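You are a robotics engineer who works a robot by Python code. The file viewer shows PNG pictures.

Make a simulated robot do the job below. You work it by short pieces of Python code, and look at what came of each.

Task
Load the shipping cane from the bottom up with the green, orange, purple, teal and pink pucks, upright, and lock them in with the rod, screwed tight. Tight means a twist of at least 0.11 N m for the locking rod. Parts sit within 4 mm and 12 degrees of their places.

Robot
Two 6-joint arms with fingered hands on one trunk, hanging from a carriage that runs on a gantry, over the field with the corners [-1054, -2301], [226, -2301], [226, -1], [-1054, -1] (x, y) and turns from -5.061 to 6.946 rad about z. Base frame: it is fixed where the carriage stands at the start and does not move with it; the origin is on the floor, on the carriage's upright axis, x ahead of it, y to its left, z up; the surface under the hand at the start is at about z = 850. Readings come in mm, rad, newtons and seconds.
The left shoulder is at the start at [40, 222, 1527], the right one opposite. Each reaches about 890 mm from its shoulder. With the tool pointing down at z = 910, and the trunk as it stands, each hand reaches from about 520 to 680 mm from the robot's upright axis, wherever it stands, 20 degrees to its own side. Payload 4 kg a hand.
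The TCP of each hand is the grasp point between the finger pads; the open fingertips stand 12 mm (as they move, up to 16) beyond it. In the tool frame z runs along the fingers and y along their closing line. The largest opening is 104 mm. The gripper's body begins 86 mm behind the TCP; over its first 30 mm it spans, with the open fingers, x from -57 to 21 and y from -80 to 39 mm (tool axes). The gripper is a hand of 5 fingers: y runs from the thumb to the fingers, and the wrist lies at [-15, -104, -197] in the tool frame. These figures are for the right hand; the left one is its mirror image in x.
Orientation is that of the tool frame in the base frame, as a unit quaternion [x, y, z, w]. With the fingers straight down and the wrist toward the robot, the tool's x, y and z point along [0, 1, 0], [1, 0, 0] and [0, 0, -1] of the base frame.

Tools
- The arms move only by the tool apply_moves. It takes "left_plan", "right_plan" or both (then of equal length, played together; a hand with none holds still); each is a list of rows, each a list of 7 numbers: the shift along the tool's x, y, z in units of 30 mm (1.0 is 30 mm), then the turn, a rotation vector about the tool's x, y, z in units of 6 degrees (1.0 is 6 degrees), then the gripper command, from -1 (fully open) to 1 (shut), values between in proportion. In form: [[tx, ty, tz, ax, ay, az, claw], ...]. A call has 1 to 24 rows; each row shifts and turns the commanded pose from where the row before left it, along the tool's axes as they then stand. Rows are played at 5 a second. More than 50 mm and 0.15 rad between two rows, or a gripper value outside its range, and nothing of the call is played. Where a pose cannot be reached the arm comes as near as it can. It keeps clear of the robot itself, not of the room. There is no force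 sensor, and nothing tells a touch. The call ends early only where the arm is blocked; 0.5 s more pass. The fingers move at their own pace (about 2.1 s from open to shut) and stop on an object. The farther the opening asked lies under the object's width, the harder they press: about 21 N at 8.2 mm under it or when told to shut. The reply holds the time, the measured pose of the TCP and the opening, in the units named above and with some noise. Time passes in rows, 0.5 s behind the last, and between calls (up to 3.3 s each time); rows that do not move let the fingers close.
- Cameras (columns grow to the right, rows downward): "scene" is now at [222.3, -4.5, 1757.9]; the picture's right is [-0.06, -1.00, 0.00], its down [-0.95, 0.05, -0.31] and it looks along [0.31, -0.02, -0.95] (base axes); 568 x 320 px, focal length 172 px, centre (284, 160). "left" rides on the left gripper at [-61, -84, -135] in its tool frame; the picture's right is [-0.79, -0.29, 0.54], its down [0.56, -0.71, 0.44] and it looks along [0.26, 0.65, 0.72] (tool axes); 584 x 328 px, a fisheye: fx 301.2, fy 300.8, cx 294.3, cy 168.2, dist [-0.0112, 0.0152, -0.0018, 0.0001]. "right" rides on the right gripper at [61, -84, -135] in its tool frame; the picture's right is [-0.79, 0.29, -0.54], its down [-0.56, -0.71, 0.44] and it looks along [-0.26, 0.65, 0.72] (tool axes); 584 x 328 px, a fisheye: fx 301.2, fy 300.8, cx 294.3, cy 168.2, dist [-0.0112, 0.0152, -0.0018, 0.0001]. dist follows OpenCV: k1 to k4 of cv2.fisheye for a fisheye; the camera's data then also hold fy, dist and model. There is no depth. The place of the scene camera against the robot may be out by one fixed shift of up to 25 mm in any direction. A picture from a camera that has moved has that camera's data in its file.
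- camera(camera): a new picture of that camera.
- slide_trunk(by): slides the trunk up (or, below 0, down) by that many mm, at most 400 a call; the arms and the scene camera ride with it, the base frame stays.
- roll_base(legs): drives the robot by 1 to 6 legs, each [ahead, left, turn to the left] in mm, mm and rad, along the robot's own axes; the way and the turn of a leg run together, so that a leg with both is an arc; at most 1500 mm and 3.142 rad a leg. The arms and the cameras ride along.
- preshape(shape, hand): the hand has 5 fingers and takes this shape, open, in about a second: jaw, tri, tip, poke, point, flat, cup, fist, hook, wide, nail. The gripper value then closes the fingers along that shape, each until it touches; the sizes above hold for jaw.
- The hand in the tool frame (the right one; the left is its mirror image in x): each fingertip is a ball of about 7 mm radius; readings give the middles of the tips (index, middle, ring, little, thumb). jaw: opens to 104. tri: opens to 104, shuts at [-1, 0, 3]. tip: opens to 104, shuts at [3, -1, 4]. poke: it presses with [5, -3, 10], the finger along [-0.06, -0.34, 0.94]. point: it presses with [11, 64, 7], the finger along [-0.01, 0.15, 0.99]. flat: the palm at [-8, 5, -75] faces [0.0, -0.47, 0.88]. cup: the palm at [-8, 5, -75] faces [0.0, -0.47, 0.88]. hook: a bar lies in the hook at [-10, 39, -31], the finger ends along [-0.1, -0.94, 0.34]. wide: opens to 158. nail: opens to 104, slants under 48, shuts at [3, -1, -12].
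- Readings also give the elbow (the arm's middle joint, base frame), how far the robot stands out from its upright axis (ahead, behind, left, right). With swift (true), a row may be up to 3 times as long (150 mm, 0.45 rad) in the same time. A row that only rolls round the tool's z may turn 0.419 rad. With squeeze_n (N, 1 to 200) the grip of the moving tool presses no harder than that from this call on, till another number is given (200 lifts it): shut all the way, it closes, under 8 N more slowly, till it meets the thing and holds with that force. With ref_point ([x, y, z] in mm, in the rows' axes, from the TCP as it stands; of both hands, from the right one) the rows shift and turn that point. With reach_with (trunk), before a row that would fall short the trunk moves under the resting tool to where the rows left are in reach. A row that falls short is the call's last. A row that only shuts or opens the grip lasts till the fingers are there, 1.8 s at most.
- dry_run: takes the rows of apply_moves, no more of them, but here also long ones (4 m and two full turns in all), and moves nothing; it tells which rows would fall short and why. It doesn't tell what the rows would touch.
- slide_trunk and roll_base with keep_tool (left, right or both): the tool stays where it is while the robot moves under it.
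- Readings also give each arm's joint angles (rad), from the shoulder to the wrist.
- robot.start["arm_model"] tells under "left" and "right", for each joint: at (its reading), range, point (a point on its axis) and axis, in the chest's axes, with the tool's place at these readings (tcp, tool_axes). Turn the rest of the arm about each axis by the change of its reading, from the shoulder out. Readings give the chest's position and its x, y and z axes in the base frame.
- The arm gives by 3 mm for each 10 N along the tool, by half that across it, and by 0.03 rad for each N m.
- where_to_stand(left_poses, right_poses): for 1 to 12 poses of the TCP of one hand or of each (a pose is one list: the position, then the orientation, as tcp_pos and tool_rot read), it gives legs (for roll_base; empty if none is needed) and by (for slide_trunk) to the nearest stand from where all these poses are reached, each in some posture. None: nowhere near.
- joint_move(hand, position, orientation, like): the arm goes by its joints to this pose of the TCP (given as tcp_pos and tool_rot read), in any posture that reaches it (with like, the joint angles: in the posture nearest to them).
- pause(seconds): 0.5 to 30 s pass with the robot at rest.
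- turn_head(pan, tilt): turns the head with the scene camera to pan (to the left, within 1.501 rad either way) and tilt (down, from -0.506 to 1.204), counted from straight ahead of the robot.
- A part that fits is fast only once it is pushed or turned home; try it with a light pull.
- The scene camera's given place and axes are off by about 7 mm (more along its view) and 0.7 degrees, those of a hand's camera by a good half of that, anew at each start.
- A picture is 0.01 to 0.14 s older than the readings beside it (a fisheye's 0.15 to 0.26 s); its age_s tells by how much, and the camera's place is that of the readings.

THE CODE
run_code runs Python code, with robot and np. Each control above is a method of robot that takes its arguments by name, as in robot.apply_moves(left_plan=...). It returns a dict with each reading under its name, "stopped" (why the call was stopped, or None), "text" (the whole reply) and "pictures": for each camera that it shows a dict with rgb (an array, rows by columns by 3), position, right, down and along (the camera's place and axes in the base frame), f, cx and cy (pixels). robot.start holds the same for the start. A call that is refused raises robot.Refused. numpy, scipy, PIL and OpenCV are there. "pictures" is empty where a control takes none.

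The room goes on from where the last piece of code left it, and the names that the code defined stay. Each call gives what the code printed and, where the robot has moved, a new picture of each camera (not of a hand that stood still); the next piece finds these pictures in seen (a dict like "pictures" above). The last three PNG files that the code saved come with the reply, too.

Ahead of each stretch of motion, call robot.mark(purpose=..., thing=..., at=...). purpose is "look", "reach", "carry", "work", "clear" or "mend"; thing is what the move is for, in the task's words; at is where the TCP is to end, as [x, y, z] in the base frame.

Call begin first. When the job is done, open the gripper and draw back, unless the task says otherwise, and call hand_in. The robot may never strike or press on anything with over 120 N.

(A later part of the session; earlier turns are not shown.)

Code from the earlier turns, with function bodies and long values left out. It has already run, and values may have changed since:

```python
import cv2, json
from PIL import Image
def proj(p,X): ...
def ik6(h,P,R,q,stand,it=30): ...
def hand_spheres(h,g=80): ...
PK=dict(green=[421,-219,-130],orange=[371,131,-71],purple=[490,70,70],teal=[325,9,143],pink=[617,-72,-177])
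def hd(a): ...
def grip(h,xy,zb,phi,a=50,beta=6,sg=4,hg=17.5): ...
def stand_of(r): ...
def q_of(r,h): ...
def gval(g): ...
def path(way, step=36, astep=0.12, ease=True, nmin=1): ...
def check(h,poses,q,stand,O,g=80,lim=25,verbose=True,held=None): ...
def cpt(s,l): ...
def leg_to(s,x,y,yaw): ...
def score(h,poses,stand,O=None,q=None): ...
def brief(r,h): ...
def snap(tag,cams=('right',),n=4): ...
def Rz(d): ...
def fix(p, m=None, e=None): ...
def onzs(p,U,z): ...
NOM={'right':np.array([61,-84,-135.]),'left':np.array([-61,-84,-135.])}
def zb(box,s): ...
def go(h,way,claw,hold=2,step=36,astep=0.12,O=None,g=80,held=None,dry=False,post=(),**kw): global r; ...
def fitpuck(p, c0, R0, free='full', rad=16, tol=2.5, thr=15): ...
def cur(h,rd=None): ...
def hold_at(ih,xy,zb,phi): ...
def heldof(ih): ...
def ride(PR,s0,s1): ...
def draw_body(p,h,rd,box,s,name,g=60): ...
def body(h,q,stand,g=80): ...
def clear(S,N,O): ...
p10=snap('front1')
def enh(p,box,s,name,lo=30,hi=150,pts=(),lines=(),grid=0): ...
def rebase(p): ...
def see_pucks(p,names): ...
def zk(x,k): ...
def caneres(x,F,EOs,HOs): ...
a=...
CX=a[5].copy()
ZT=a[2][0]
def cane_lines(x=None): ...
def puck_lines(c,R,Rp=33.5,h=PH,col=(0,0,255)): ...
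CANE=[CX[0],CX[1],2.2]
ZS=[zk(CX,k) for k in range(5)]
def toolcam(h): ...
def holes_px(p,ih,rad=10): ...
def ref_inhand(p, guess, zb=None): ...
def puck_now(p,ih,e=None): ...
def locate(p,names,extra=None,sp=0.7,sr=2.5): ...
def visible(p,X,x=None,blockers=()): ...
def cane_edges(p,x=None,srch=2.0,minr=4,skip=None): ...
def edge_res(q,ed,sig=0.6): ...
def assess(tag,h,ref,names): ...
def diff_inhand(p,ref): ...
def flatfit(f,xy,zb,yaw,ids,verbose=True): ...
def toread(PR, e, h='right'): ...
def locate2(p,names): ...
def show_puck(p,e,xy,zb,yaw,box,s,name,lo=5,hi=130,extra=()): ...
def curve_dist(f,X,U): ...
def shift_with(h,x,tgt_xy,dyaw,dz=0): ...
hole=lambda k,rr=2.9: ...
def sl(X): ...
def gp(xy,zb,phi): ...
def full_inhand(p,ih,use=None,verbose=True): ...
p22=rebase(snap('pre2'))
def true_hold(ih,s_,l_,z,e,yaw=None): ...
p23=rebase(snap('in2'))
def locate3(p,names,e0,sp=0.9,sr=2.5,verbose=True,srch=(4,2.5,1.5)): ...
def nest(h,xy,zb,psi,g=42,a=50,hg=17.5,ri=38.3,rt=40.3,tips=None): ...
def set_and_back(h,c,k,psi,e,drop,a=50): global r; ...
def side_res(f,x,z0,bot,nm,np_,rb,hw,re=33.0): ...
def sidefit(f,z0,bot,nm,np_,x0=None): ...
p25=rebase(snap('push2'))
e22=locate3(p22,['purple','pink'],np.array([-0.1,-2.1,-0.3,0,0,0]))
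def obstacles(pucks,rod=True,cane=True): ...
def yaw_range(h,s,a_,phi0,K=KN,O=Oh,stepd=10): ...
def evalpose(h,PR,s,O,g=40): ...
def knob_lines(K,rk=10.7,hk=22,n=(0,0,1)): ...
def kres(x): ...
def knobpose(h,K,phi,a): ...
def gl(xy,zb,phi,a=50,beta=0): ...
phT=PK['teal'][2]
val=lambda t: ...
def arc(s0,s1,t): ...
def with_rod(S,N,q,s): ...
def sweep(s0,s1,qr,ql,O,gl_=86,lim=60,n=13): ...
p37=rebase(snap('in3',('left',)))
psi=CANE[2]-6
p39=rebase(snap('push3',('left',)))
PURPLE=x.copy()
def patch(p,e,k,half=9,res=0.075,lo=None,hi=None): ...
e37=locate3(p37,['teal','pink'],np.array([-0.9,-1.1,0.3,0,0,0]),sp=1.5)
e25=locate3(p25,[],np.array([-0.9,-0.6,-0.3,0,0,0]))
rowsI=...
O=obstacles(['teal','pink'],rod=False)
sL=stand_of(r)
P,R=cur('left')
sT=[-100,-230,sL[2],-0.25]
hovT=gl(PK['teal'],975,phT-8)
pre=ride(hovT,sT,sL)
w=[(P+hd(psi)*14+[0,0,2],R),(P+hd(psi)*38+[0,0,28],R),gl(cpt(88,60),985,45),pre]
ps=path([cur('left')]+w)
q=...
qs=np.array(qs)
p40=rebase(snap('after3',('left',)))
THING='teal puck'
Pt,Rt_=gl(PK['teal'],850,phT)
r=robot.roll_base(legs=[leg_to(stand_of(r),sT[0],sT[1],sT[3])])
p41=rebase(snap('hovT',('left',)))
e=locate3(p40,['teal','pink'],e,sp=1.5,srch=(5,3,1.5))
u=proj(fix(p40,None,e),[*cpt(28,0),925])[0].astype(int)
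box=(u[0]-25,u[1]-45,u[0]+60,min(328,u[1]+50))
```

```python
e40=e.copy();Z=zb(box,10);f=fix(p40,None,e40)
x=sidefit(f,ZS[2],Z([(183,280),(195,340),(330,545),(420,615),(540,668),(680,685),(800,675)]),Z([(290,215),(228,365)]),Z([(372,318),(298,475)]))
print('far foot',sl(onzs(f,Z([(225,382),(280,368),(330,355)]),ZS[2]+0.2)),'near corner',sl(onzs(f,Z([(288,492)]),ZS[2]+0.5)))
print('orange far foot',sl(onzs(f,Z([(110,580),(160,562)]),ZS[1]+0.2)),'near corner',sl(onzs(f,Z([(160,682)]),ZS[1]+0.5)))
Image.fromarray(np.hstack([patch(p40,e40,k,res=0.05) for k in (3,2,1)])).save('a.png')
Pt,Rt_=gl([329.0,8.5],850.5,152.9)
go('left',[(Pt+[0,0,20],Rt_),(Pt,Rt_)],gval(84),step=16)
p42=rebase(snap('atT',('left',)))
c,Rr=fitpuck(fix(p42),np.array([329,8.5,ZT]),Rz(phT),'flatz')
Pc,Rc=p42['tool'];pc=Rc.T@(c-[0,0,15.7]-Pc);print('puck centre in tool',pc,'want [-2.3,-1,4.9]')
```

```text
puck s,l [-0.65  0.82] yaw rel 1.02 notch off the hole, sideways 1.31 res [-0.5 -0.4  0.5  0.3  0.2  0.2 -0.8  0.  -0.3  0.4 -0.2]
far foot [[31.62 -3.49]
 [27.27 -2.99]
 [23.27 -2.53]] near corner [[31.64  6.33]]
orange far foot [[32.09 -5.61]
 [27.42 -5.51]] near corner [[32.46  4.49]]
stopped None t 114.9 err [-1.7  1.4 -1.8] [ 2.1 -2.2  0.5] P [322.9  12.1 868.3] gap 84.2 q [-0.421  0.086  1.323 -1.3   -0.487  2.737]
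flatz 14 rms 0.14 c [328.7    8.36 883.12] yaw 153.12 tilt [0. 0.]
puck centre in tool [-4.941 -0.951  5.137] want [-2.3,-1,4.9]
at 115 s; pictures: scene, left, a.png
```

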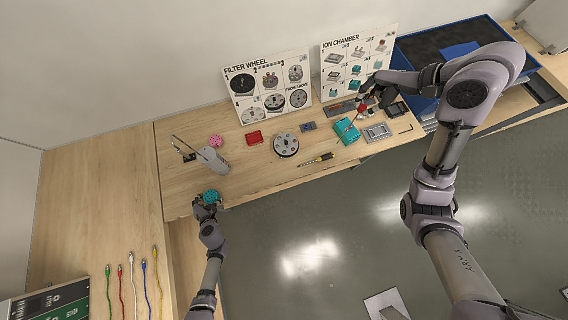

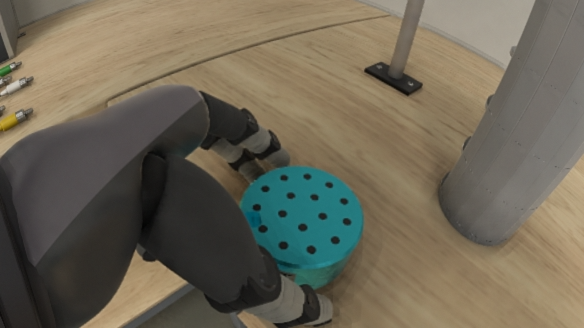

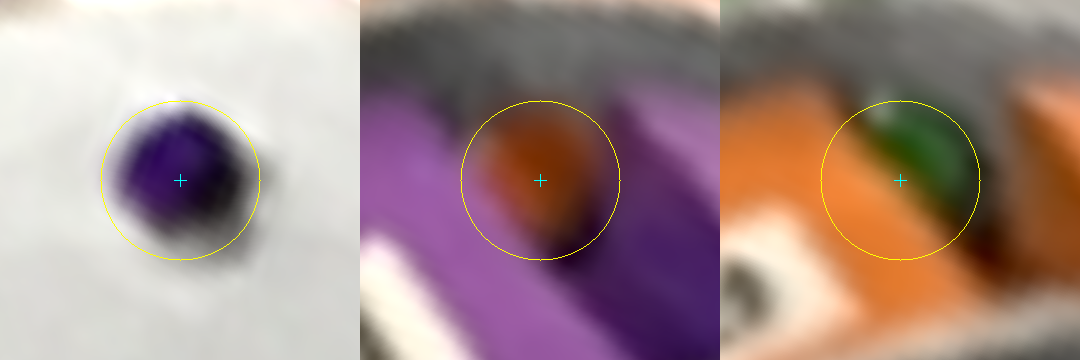

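```python
d=np.array([-2.2,0.3,0.3])/30
r=robot.apply_moves(left_plan=[[*d,0,0,0,gval(77)],[0,0,0,0,0,0,1.0],[0,0,0,0,0,0,1.0]]);brief(r,'left');print(r['left_fingertips'])
p43=rebase(snap('gripT',('left',)));P,R=p43['tool']
IH=full_inhand(p43,(R.T@(np.r_[c[:2],850]-P),R.T@Rz(phT)));puck_now(p43,IH);print(IH[0])
O=obstacles(['pink'],rod=False);sT=stand_of(r);sL=[45,-20,sT[2],-0.53]
top_=hold_at(IH,[327,12],980,146);m2=ride(top_,sT,sL);print(m2[0])
w=[hold_at(IH,[329,8.5],890,153),top_]
ql=check('left',path([cur('left')]+w),q_of(r,'left'),sT,O,g=60,held=heldof(IH),lim=40)
sweep(sT,sL,q_of(r,'right'),ql,O,gl_=67)
w2=[hold_at(IH,cpt(82,70),988,62),hold_at(IH,cpt(84,4),984,12),hold_at(IH,cpt(77,-14),ZS[3]+2.0,CANE[2])]
check('left',path([m2]+w2),ql,sL,O,g=60,held=heldof(IH),lim=40)
```

```text
None t 116.5 left [325.0, 11.5, 868.4] [0.22, 0.914, -0.078, 0.332] gap 58.4 q [-0.414, 0.082, 0.0, 1.321, -1.288, -0.49, 2.719] stand [-100.1   -234.6   1501.3     -0.256]
[[-9.5, 38.8, 4.0], [9.8, 37.3, 3.9], [26.8, -7.1, -62.0], [41.7, -9.9, -68.2], [-0.1, -35.6, 2.4]]
full 16 change [-0.77 -2.92  0.83 -0.23 -0.19  0.23] rms 0.067
puck bottom [330.69  10.69 850.83] s,l -123.82 88.06 yaw 153.26 tilt [ 0.07 -0.29]
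[ 7.629  1.98  16.881]
[518.217 104.23  997.832]
5 rows; joint margin 0.39 err 0.0 q [-0.59  0.1   1.92 -0.68 -0.65  1.97] {'table': (16.5, 'PUCK', 0)}
sweep {('left', 'tube'): (45.9, 'index', 1.0)} y max -20.0
20 rows; joint margin 0.25 err 0.0 q [ 0.45  0.19  1.11  1.07 -1.75 -0.76] {'cane': (6.9, 'PUCK', 19), 'tube': (22.6, 'PUCK', 0)}
at 117 s; pictures: scene, left
```

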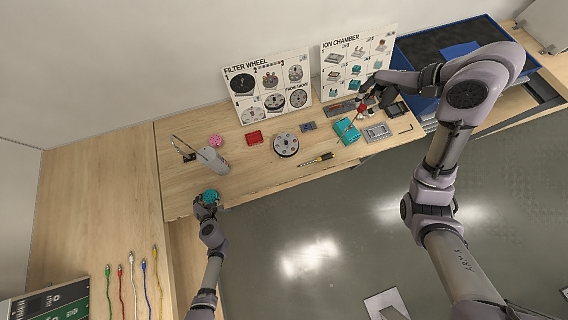

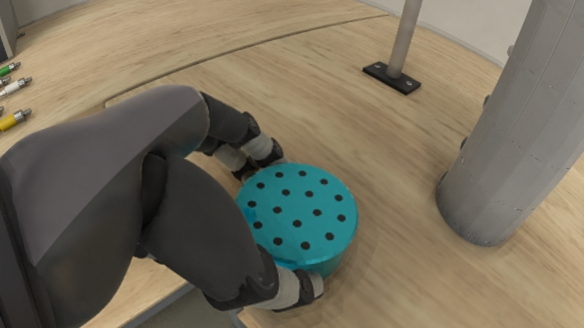

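```python
robot.mark(purpose='carry',thing=THING,at=[float(v) for v in hold_at(IH,cpt(21,-7),ZS[3]+2,CANE[2])[0]])
go('left',w,1.0,hold=0)
r=robot.roll_base(legs=[leg_to(stand_of(r),sL[0],sL[1],sL[3])]);brief(r,'left');print(r['text'].split('\n')[-1])
p44=rebase(snap('ride4',('left',)));IH=full_inhand(p44,IH)
w2=[hold_at(IH,cpt(82,70),988,62),hold_at(IH,cpt(84,4),984,12),hold_at(IH,cpt(77,-14),ZS[3]+2.0,CANE[2])]
go('left',w2,1.0,O=O,g=60,held=heldof(IH))
p45=rebase(snap('pre4',('left',)));IH=full_inhand(p45,IH);e=locate3(p45,['pink'],np.array([-0.5,-1.5,0.5,0,0,0.]),sp=1.5,srch=(5,3,1.5));puck_now(p45,IH);puck_now(p45,IH,e);print(ZS[3])
enh(fix(p45,None,e),(220,60,520,328),3,'a.png',lo=20,hi=220,lines=cane_lines());
```

```text
stopped None t 118.0 err [ 0.2 -1.4  0.3] [-6.5  4.2  3.1] P [321.9  11.8 998.2] gap 57.3 q [-0.585  0.096  1.927 -0.663 -0.656  1.953]
None t 120.0 left [521.8, 96.3, 999.4] [0.399, 0.85, -0.151, 0.309] gap 57.2 q [-0.585, 0.096, 0.0, 1.929, -0.665, -0.656, 1.955] stand [  45.7    -19.1   1501.8     -0.542]
head pan, tilt: [-0.056, 1.251]
full 14 change [-0.44  0.12  0.19  0.49  1.61  0.64] rms 0.062
20 rows; joint margin 0.26 err 0.0 q [ 0.43  0.2   1.16  1.08 -1.74 -0.76] {'cane': (6.9, 'PUCK', 19), 'tube': (23.8, 'PUCK', 0)}
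stopped None t 124.5 err [-0.7 -0.1 -1. ] [0.6 2.6 0.5] P [540.  -81.8 991.3] gap 56.9 q [ 0.424  0.206  1.164  1.082 -1.747 -0.759]
full 14 change [-0.48 -0.09 -0.6  -0.22  2.23 -0.19] rms 0.074
locate {'pink': 9} 85 [-1.2  -0.92 -0.72  4.38 -3.25 -2.12] rms 0.7
puck bottom [533.82 -83.72 973.23] s,l 75.54 -14.08 yaw 2.01 tilt [2.34 0.28]
puck bottom [532.96 -83.84 971.99] s,l 74.67 -14.17 yaw 1.9 tilt [2.16 0.03]
972.4900685162854
at 125 s; pictures: scene, right, left, a.png
```

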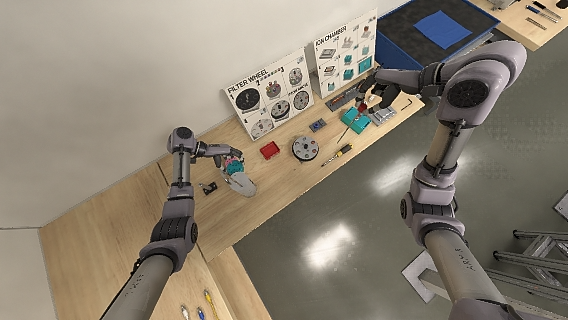

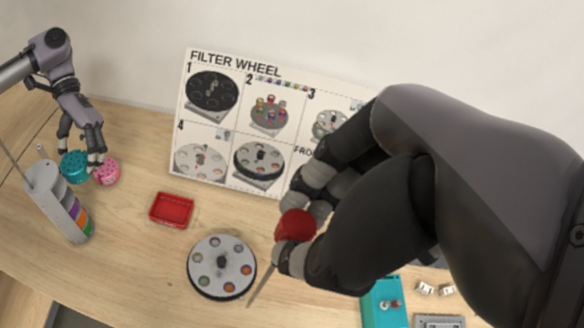

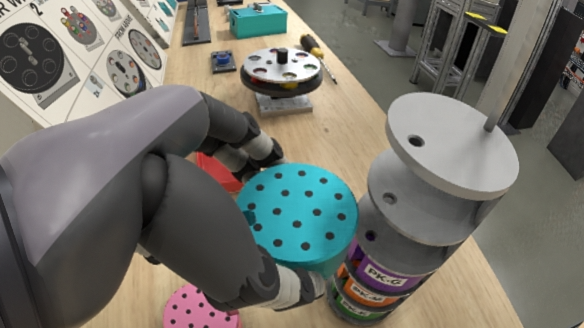

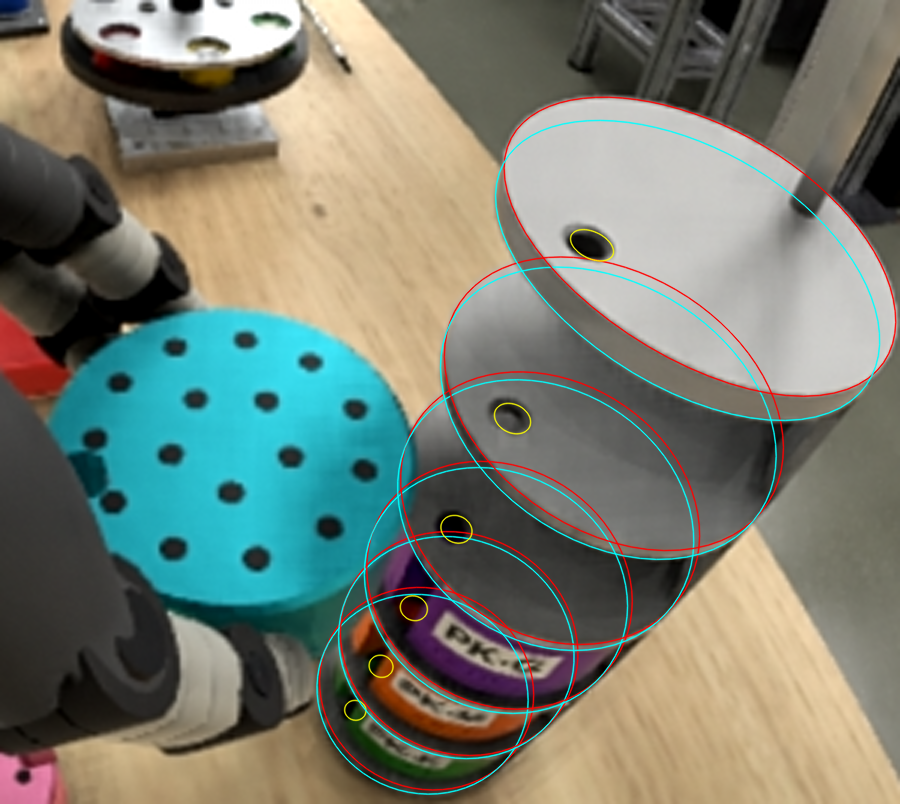

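```python
ea=locate3(p45,[],e,sp=1.0,srch=(2,1.5));puck_now(p45,IH,ea)
e=(e+ea)/2
go('left',[true_hold(IH,72.5,-14,ZS[3]+2.0,e)],1.0,step=7.5)
p46=rebase(snap('pre4b',('left',)));IH=full_inhand(p46,IH);e=locate3(p46,['pink'],e,sp=1.0,srch=(4,2,1.5));puck_now(p46,IH);puck_now(p46,IH,e);print(ZS[3],r['left_fingertips'])
ea=locate3(p46,[],e,sp=1.0,srch=(2,1.5));puck_now(p46,IH,ea);
```

```text
locate {} 90 [-1.45 -0.75 -0.33  5.36 -5.48 -0.24] rms 0.71
puck bottom [533.23 -83.59 972.2 ] s,l 74.96 -13.92 yaw 2.01 tilt [ 2.03 -0.02]
stopped None t 125.2 err [ 1.   0.1 -0.3] [ 2.5 -1.1 -2.9] P [538.9 -80.7 993.4] gap 56.9 q [ 0.391  0.204  1.239  1.059 -1.74  -0.745]
full 14 change [ 0.01 -0.01 -0.   -0.02 -0.03  0.03] rms 0.086
locate {'pink': 9} 79 [-1.59 -0.97 -0.9   5.01 -3.42  0.83] rms 0.69
puck bottom [533.27 -82.38 975.09] s,l 75.04 -12.72 yaw 2.11 tilt [-0.09 -0.1 ]
puck bottom [532.31 -82.56 973.64] s,l 74.07 -12.87 yaw 2.15 tilt [-0.29 -0.39]
972.4900685162854 [[-9.5, 38.8, 4.0], [10.6, 37.3, 3.8], [27.0, -3.5, -65.5], [42.7, -7.3, -71.0], [0.1, -35.3, 3.1]]
locate {} 86 [-1.78 -1.08 -0.58  5.04 -6.56 -0.02] rms 0.75
puck bottom [532.56 -82.64 973.86] s,l 74.32 -12.95 yaw 2.1 tilt [-0.47 -0.39]
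at 125 s; pictures: scene
```

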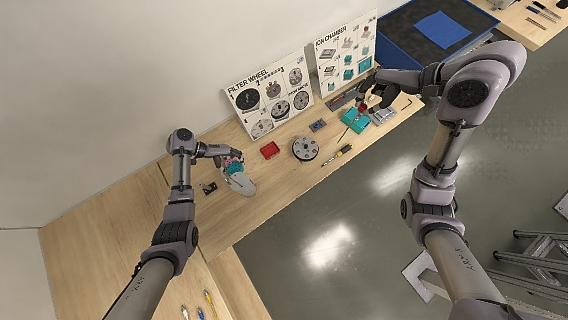

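```python
def offs(p,e,X):
    cam=p['tool'][0]+p['tool'][1]@NOM[p['cam']];return np.r_[e[:3]+np.cross(e[3:]/1000,np.array(X)-cam),0,0,0]
eo=offs(p46,e,[532,-82,990]);print(eo)
go('left',[true_hold(IH,21.5,-7.5,ZS[3]+1.7,eo)],1.0,step=7.5)
p47=rebase(snap('in4',('left',)));e=locate3(p47,['pink'],e,sp=1.5,srch=(5,3,1.5));c,Rp=puck_now(p47,IH,e)
enh(fix(p47,None,e),(220,60,520,328),3,'a.png',lo=20,hi=220,lines=cane_lines());
```

```text
[-1.009 -0.26  -1.453  0.     0.     0.   ]
stopped None t 127.7 err [-0.7  0.2 -0.1] [-3.7  2.2 -2.9] P [485.6 -76.6 994.2] gap 56.8 q [ 0.216  0.187  1.496  1.073 -1.749 -0.651]
locate {'pink': 10} 42 [-0.86 -1.19 -0.3   4.29 -1.93  1.63] rms 0.69
puck bottom [479.71 -79.08 974.77] s,l 21.65 -7.36 yaw 2.15 tilt [ 0.   -0.01]
at 128 s; pictures: scene, left, a.png
```

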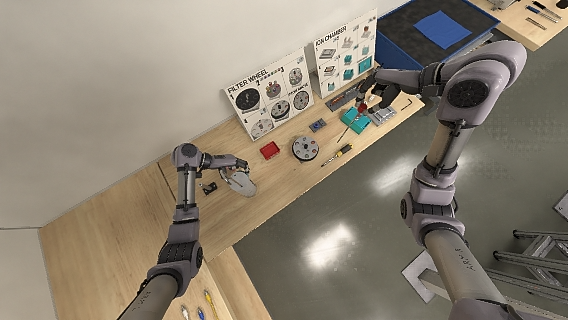

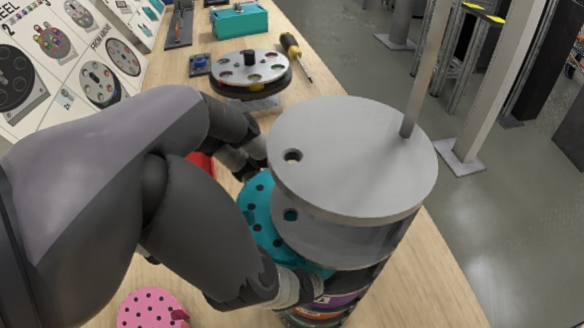

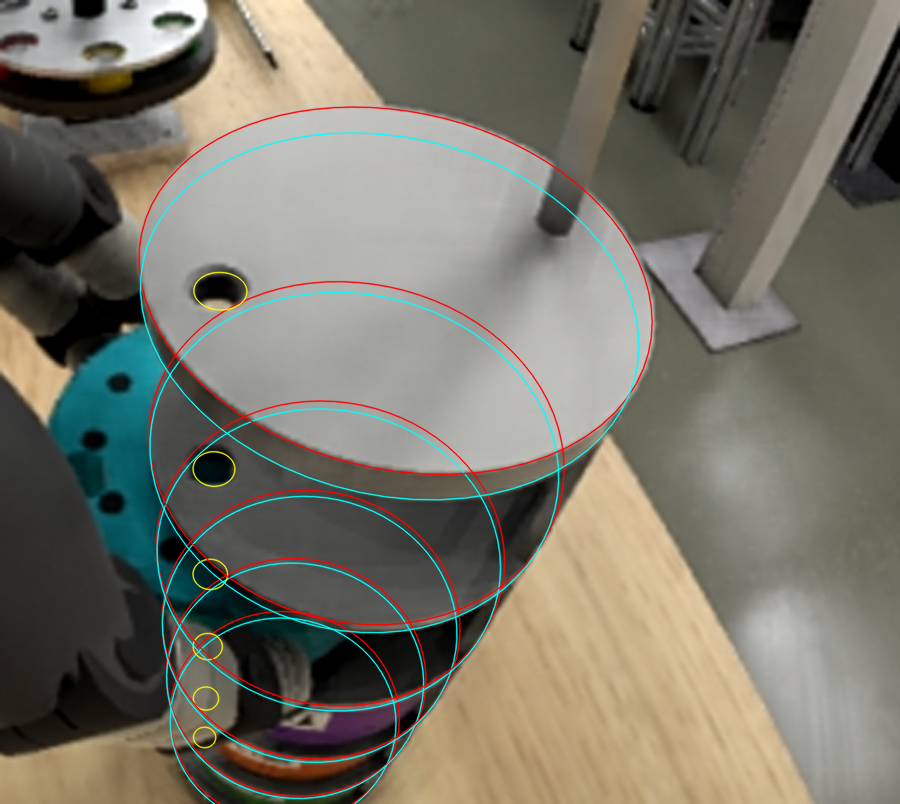

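```python
psi=CANE[2]-6
eo=offs(p47,e,[490,-76,990])
set_and_back('left',c,3,psi,eo,1.9)
p48=rebase(snap('back4',('left',)));print(r['left_fingertips']);e=locate3(p48,['pink'],e,sp=1.5,srch=(5,3,1.5))
pk=flatfit(fix(p48,None,e),c[:2],ZS[3],2.2,[0,9,10])
show_puck(p48,e,pk[:2],ZS[3],pk[2],(265,140,405,320),6,'a.png',hi=190)
```

```text
None t 129.4 left [486.5, -76.1, 993.0] [0.95, 0.009, -0.312, 0.006] gap 78.9 q [0.218, 0.185, 0.0, 1.487, 1.07, -1.745, -0.656] stand [  46.1    -20.3   1501.      -0.543]
stopped None t 132.0 err [-0.3 -1.  -0.8] [-2.8 -3.2  6.9] P [515.6 -84.3 992.2] gap 41.6 q [ 0.4    0.171  1.206  1.058 -1.817 -0.77 ]
[[-8.3, 28.3, 3.9], [10.3, 28.1, 4.0], [25.7, -7.1, -55.8], [42.2, -9.7, -62.0], [0.0, -28.4, 2.8]]
locate {'pink': 7} 50 [-1.12 -0.68 -0.62  4.94 -3.77  1.02] rms 0.66
puck [479.48 -78.66   1.93] s,l 21.43 -6.93 rms 0.3
at 132 s; pictures: scene, left, a.png
```

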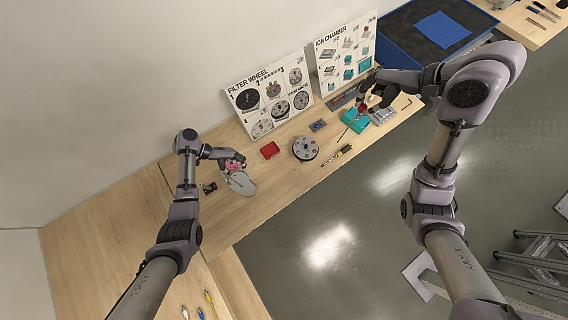

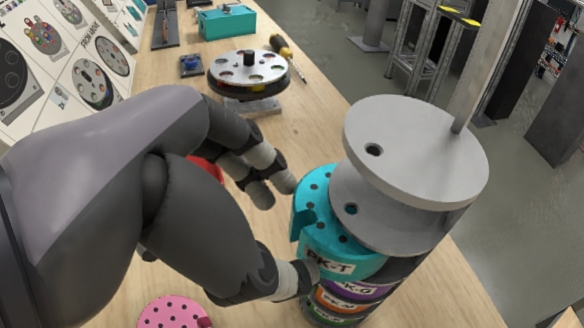

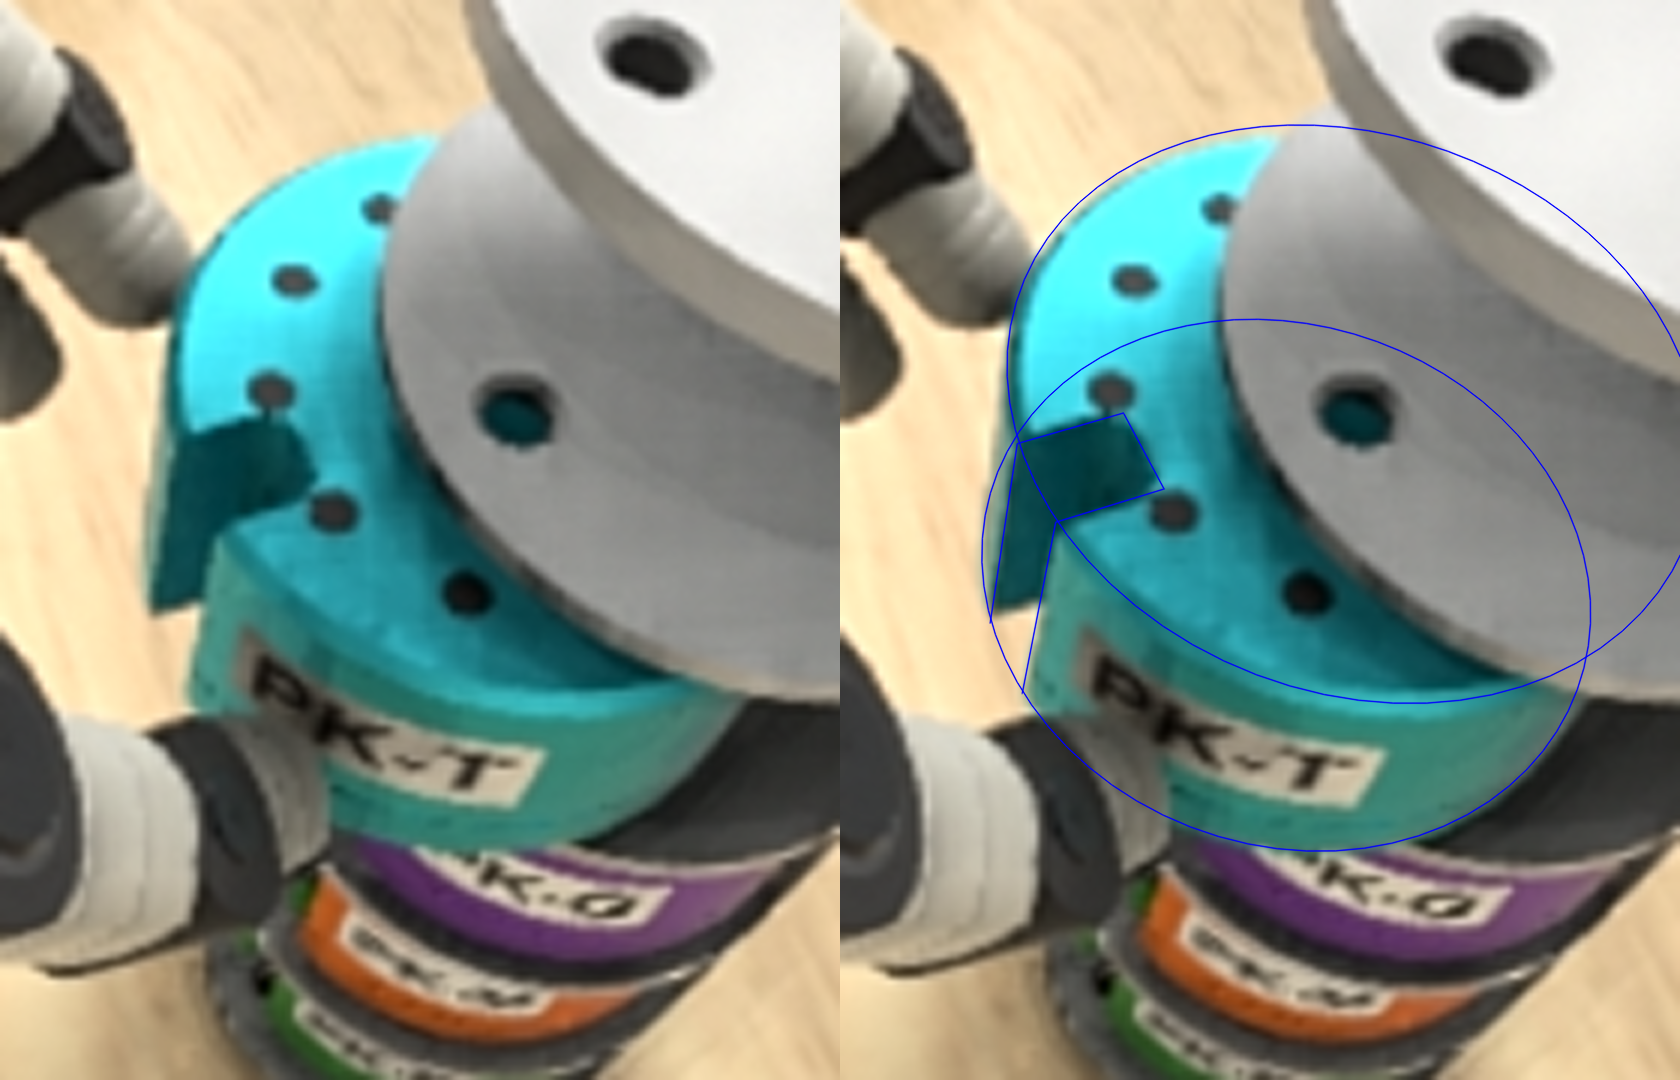

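```python
eo=offs(p48,e,[500,-78,990]);print(eo)
n0=toread(nest('left',pk[:2],ZS[3],psi),eo);n1=toread(nest('left',cpt(1.3,-1.0),ZS[3],psi),eo)
print(cur('left')[0],n0[0],n1[0])
go('left',[n0,n1],gval(42),step=5)
p49=rebase(snap('push4',('left',)));print(r['left_fingertips']);e=locate3(p49,['pink'],e,sp=1.5,srch=(5,3,1.5))
show_puck(p49,e,cpt(0,0),ZS[3],CANE[2],(270,160,390,300),7,'a.png',extra=[hole(3)],hi=150)
```

```text
[-0.494 -0.025 -1.226  0.     0.     0.   ]
[515.616 -84.282 992.163] [511.764 -83.146 993.515] [491.424 -77.99  993.515]
stopped None t 133.9 err [ 1.2 -0.3  1.8] [ 1.8  3.7 -1.9] P [492.6 -78.3 995.3] gap 43.0 q [ 0.319  0.169  1.335  1.073 -1.841 -0.717]
[[-7.8, 27.7, 3.2], [10.3, 28.1, 4.0], [25.7, -7.1, -55.8], [42.2, -9.7, -62.0], [0.0, -28.4, 2.8]]
code42:40: RuntimeWarning: invalid value encountered in divide
  sat=(pr.max(1)-pr.min(1))/pr.max(1)
locate {'pink': 7} 57 [-1.4  -0.49 -0.6   5.11 -3.04  1.79] rms 0.71
at 134 s; pictures: scene, left, a.png
```

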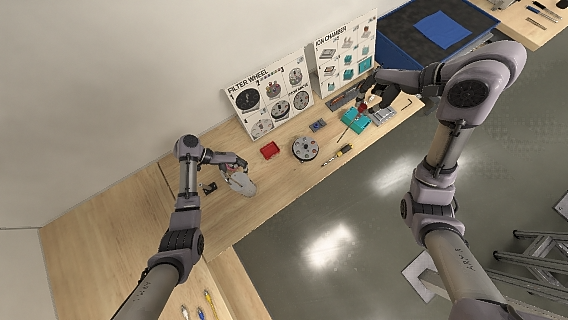

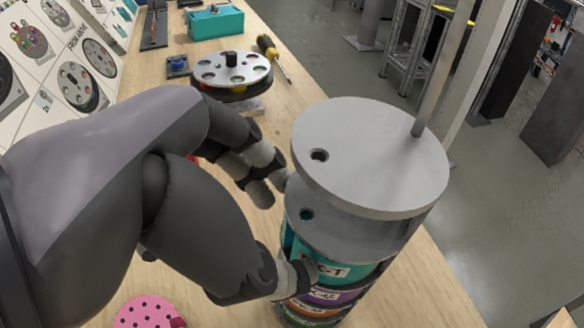

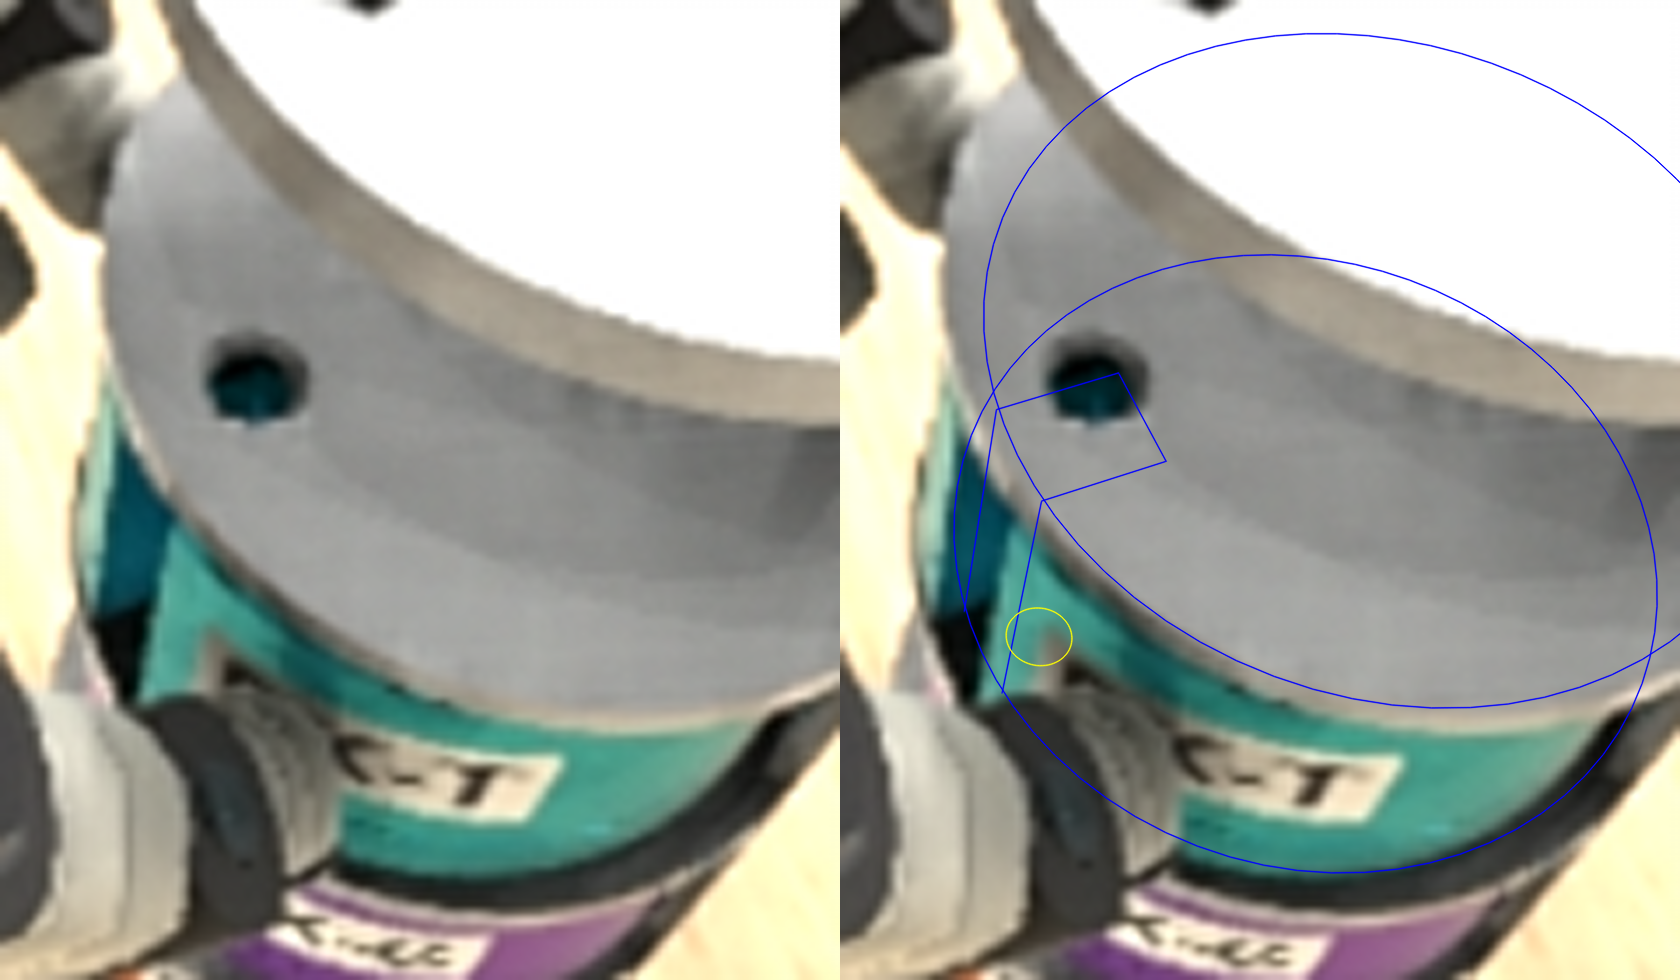

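```python
Z=zb((270,160),7);f=fix(p49,None,e)
x=sidefit(f,ZS[3],Z([(345,850),(430,873),(520,874),(610,850),(700,790),(755,725),(78,520),(80,570)]),Z([(116,450),(97,600)]),Z([(170,535),(141,690)]))
print('far wall foot',sl(onzs(f,Z([(97,613),(150,598)]),ZS[3]+0.2)))
```

```text
puck s,l [ 2.56 -1.26] yaw rel 0.84 notch off the hole, sideways -0.85 res [ 0.6 -0.1 -0.4 -0.3  0.3  0.2 -0.  -0.2 -0.1 -0.3  0.1  0.1]
far wall foot [[35.38 -5.11]
 [30.39 -4.94]]
at 134 s; pictures: none, as the robot has not moved
```

```python
P,R=cur('left')
go('left',[(P-hd(CANE[2])*2.7+[0,0,-0.5],R)],gval(42),step=2)
p50=rebase(snap('push4b',('left',)));e=locate3(p50,['pink'],e,sp=1.5,srch=(5,3,1.5))
show_puck(p50,e,cpt(0,0),ZS[3],CANE[2],(270,160,390,300),7,'a.png',extra=[hole(3)],hi=150)
```

```text
stopped None t 134.8 err [-1.4  0.6 -0.6] [ 0.5 -0.2  0.1] P [488.5 -77.7 994.2] gap 43.1 q [ 0.307  0.168  1.351  1.073 -1.841 -0.712]
locate {'pink': 7} 56 [-0.68 -0.86 -0.64  4.83 -3.66  2.1 ] rms 0.71
at 135 s; pictures: scene, left, a.png
```

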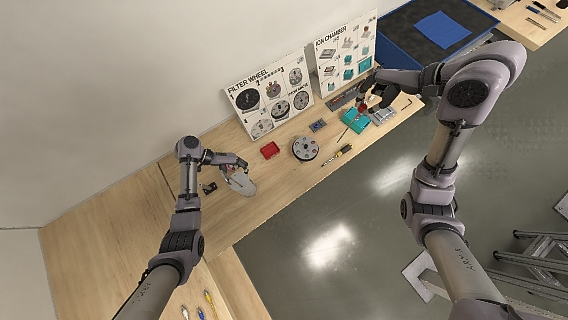

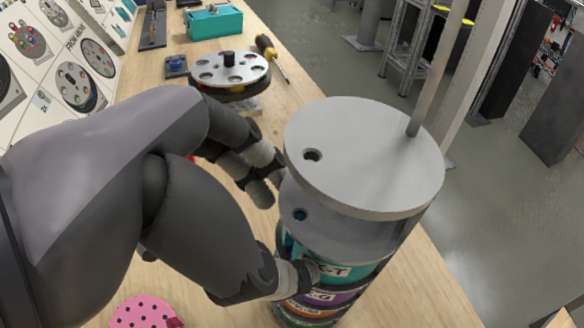

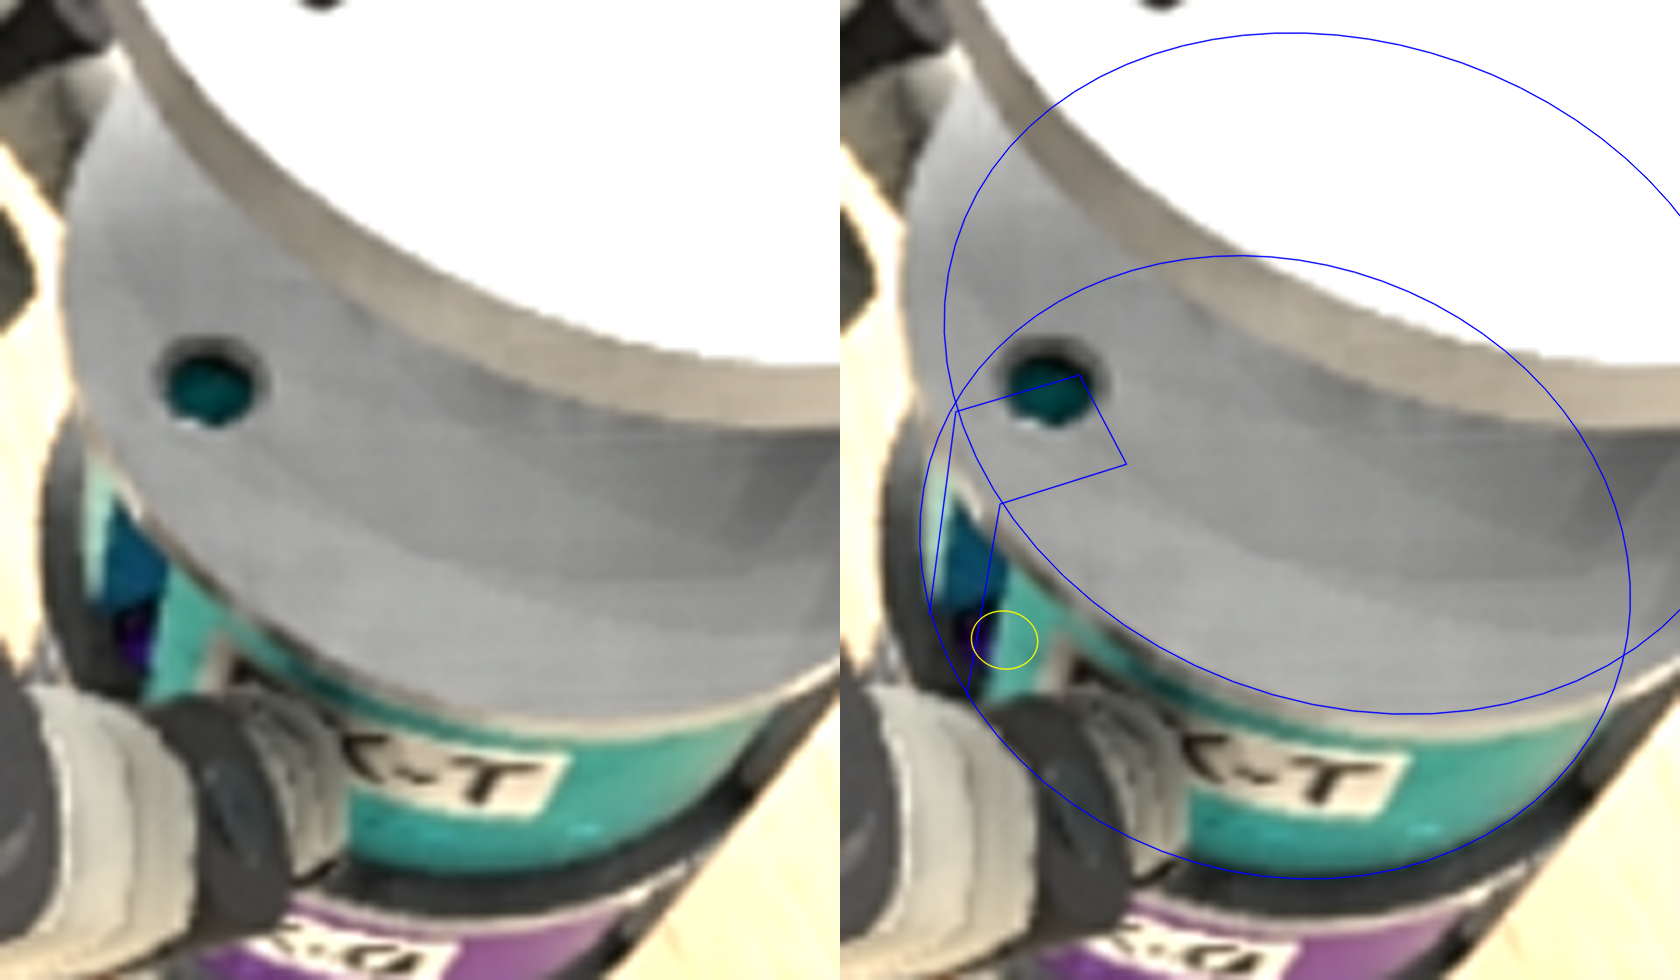

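```python
Z=zb((270,160),7);f=fix(p50,None,e)
TEAL=sidefit(f,ZS[3],Z([(355,845),(440,870),(530,870),(620,845),(705,785),(765,715),(84,520),(86,570)]),Z([(114,515),(103,600)]),Z([(168,575),(145,690)]))
print('far wall foot',sl(onzs(f,Z([(103,613),(155,597)]),ZS[3]+0.2)))
O=obstacles([],rod=False);s0=stand_of(r);AP=62
def twist_way(p1_,p2_,a=AP): return [gl(PK['pink'],852,ph,a=a) for ph in np.linspace(p1_,p2_,7)]
def report(s,p1_=76,p2_=-24):
    w=twist_way(p1_,p2_);ps=[w[0]]+path(w);sc_=score('left',ps,s,O)
    w2=[gl(PK['pink'],850,p1_,a=AP),gl(PK['pink'],900,p1_,a=AP),gl(cpt(110,-5),1000,25,a=AP),gl(cpt(76,-20),ZS[4]+2,-6,a=AP),gl(cpt(24,-12),ZS[4]+2,-6,a=AP),gl(cpt(52,-12),ZS[4],-6),gl(cpt(28,-3),ZS[4],-6)]
    return sc_,score('left',[w2[0]]+path(w2),s,O)
print(report(s0))
res=[]
for xx in (60,100,140,180,220):
  for y in (-20,-80,-140):
    for yaw in (-0.4,-0.55,-0.7):
        s=[xx,y,s0[2],yaw];res.append((s,*report(s)))
for t in sorted(res,key=lambda t:-min(val(t[1]),val(t[2])))[:8]: print(np.round(t[0],2),[round(float(x),2) for x in t[1]],[round(float(x),2) for x in t[2]])
```

```text
puck s,l [-1.11 -0.73] yaw rel 0.72 notch off the hole, sideways -0.38 res [ 0.8 -0.3 -0.5 -0.4  0.5  0.1 -0.  -0.3 -0.3 -0.4  0.1  0.2]
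far wall foot [[31.89 -4.17]
 [26.96 -4.12]]
((-9, 0, 0), (np.float64(0.08), np.float64(0.19), 27))
[ 140.   -20.  1501.    -0.7] [0.35, 0.19, 34.0] [0.28, 0.14, 34.0]
[ 140.   -80.  1501.    -0.7] [0.29, 0.21, 35.0] [0.22, 0.15, 34.0]
[ 180.   -20.  1501.    -0.7] [0.33, 0.18, 34.0] [0.19, 0.17, 34.0]
[ 180.   -140.   1501.     -0.55] [0.26, 0.17, 30.0] [0.16, 0.14, 29.0]
[ 180.    -80.   1501.     -0.55] [0.3, 0.16, 29.0] [0.15, 0.14, 28.0]
[ 140.    -80.   1501.     -0.55] [0.14, 0.2, 28.0] [0.14, 0.14, 28.0]
[ 140.  -140.  1501.    -0.7] [0.2, 0.24, 21.0] [0.19, 0.16, 34.0]
[ 220.    -80.   1501.     -0.55] [0.27, 0.15, 29.0] [0.13, 0.16, 28.0]
at 135 s; pictures: none, as the robot has not moved
```

```python
sK=[140,-30,s0[2],-0.7];O=obstacles(['pink'],rod=False);P,R=cur('left');PH1=76
hovK=gl(PK['pink'],990,PH1-10,a=AP);pre=ride(hovK,sK,s0);print(pre[0])
w=[(P+hd(psi)*14+[0,0,2],R),(P+hd(psi)*38+[0,0,24],R),gl(cpt(84,40),1000,35,a=56),pre]
ql=check('left',path([cur('left')]+w),q_of(r,'left'),s0,O,g=70,lim=40)
sweep(s0,sK,q_of(r,'right'),ql,O)
Pk,Rk=gl(PK['pink'],850,PH1,a=AP)
check('left',path([hovK,(Pk+[0,0,45],Rk),(Pk,Rk)]),ql,sK,O,g=84,lim=40)
S,N=hand_spheres('left',84);S=np.c_[S[:,:3]@Rk.T+Pk,S[:,3]];print({n:round(min(np.hypot(max(np.hypot(*(s_[:2]-PK['pink'][:2]))-33.4,0),max(s_[2]-882.5,0))-s_[3] for s_,m in zip(S,N) if m==n),1) for n in set(N)})
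```

```text
[ 521.296   15.933 1009.949]
14 rows; joint margin 0.15 err 0.0 q [-0.4   0.3   2.08  0.4  -0.88  0.55] {'cane': (14.2, 'index', 0)}
sweep {('left', 'cane'): (45.1, 'thumb', 0.42), ('left', 'tube'): (56.4, 'little', 0.08)} y max -20.0
5 rows; joint margin 0.34 err 0.0 q [-0.31  0.11  1.58  0.26 -0.49  0.52] {'table': (5.2, 'middle', 4), 'pink': (1.9, 'ring', 4), 'cane': (16.0, 'housing', 4), 'tube': (24.3, 'housing', 4)}
{'ring': np.float64(2.0), 'thumb': np.float64(8.1), 'cam': np.float64(122.8), 'little': np.float64(21.4), 'index': np.float64(4.8), 'middle': np.float64(7.9), 'link': np.float64(78.5), 'palm': np.float64(42.9)}
at 135 s; pictures: none, as the robot has not moved
```

```python
PH1=72
def gk(xy,zb,phi): return grip('left',xy,zb,phi,a=AP,beta=0,sg=4,hg=17.3)
hovK=gk(PK['pink'],990,PH1-10);pre=ride(hovK,sK,s0);Pk,Rk=gk(PK['pink'],850,PH1)
robot.mark(purpose='clear',thing='teal puck',at=[float(v) for v in w[1][0]])
go('left',w[:2],gval(46),step=16,hold=1)
p51=rebase(snap('after4',('left',)))
THING='pink puck';robot.mark(purpose='reach',thing=THING,at=[float(v) for v in Pk])
go('left',[w[2],pre],lambda n:np.linspace(gval(50),gval(84),n),hold=0)
r=robot.roll_base(legs=[leg_to(stand_of(r),sK[0],sK[1],sK[3])]);brief(r,'left');print(r['text'].split('\n')[-1])
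go('left',[(Pk+[0,0,80],Rk),(Pk+[0,0,40],Rk)],gval(84),O=O,g=84,step=28)
p52=rebase(snap('hovK',('left',)))
for fr in ('flat','flatz'): c,Rr=fitpuck(fix(p52),np.array([*PK['pink'][:2],ZT]),Rz(PK['pink'][2]),fr)
e=locate3(p51,['pink'],e,sp=1.5,srch=(5,3,1.5))
u=proj(fix(p51,None,e),[*cpt(28,0),945])[0].astype(int);box=(u[0]-25,u[1]-55,u[0]+60,min(328,u[1]+45))
show_puck(p51,e,TEAL[:2],ZS[3],TEAL[2],box,10,'a.png',lo=0,hi=130,extra=[hole(1),hole(2),hole(3)])
```

```text
stopped None t 136.1 err [-0.1  0.4  1.3] [-1.6  0.2  1.2] P [ 526.3  -79.8 1019.5] gap 46.3 q [ 0.421  0.197  1.255  1.098 -1.871 -0.71 ]
stopped None t 139.3 err [ 1.4 -0.3 -2.2] [ 5.7 -1.3 -3.2] P [ 523.4   16.5 1007.8] gap 84.9 q [-0.38   0.339  2.061  0.485 -0.888  0.476]
None t 140.8 left [616.3, -67.7, 1008.5] [0.833, 0.499, -0.205, 0.123] gap 84.7 q [-0.379, 0.339, 0.0, 2.061, 0.487, -0.888, 0.475] stand [ 139.5    -30.7   1500.8     -0.701]
head pan, tilt: [-0.056, 1.251]
5 rows; joint margin 0.33 err 0.0 q [-0.35  0.16  1.75  0.33 -0.62  0.48] {'pink': (19.1, 'middle', 4)}
stopped None t 142.4 err [ 0.8 -0.2  0.6] [ 2.4  1.6 -5.1] P [615.7 -67.8 910.6] gap 84.7 q [-0.347  0.166  1.747  0.335 -0.625  0.476]
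flat 12 rms 0.15 c [613.9  -71.47 882.82] yaw -177.21 tilt [0. 0.]
flatz 12 rms 0.13 c [613.53 -71.31 883.6 ] yaw -177.22 tilt [0. 0.]
locate {'pink': 8} 72 [-1.11 -0.83 -0.85  5.45 -4.03  1.12] rms 0.67
at 142 s; pictures: scene, right, left, a.png
```

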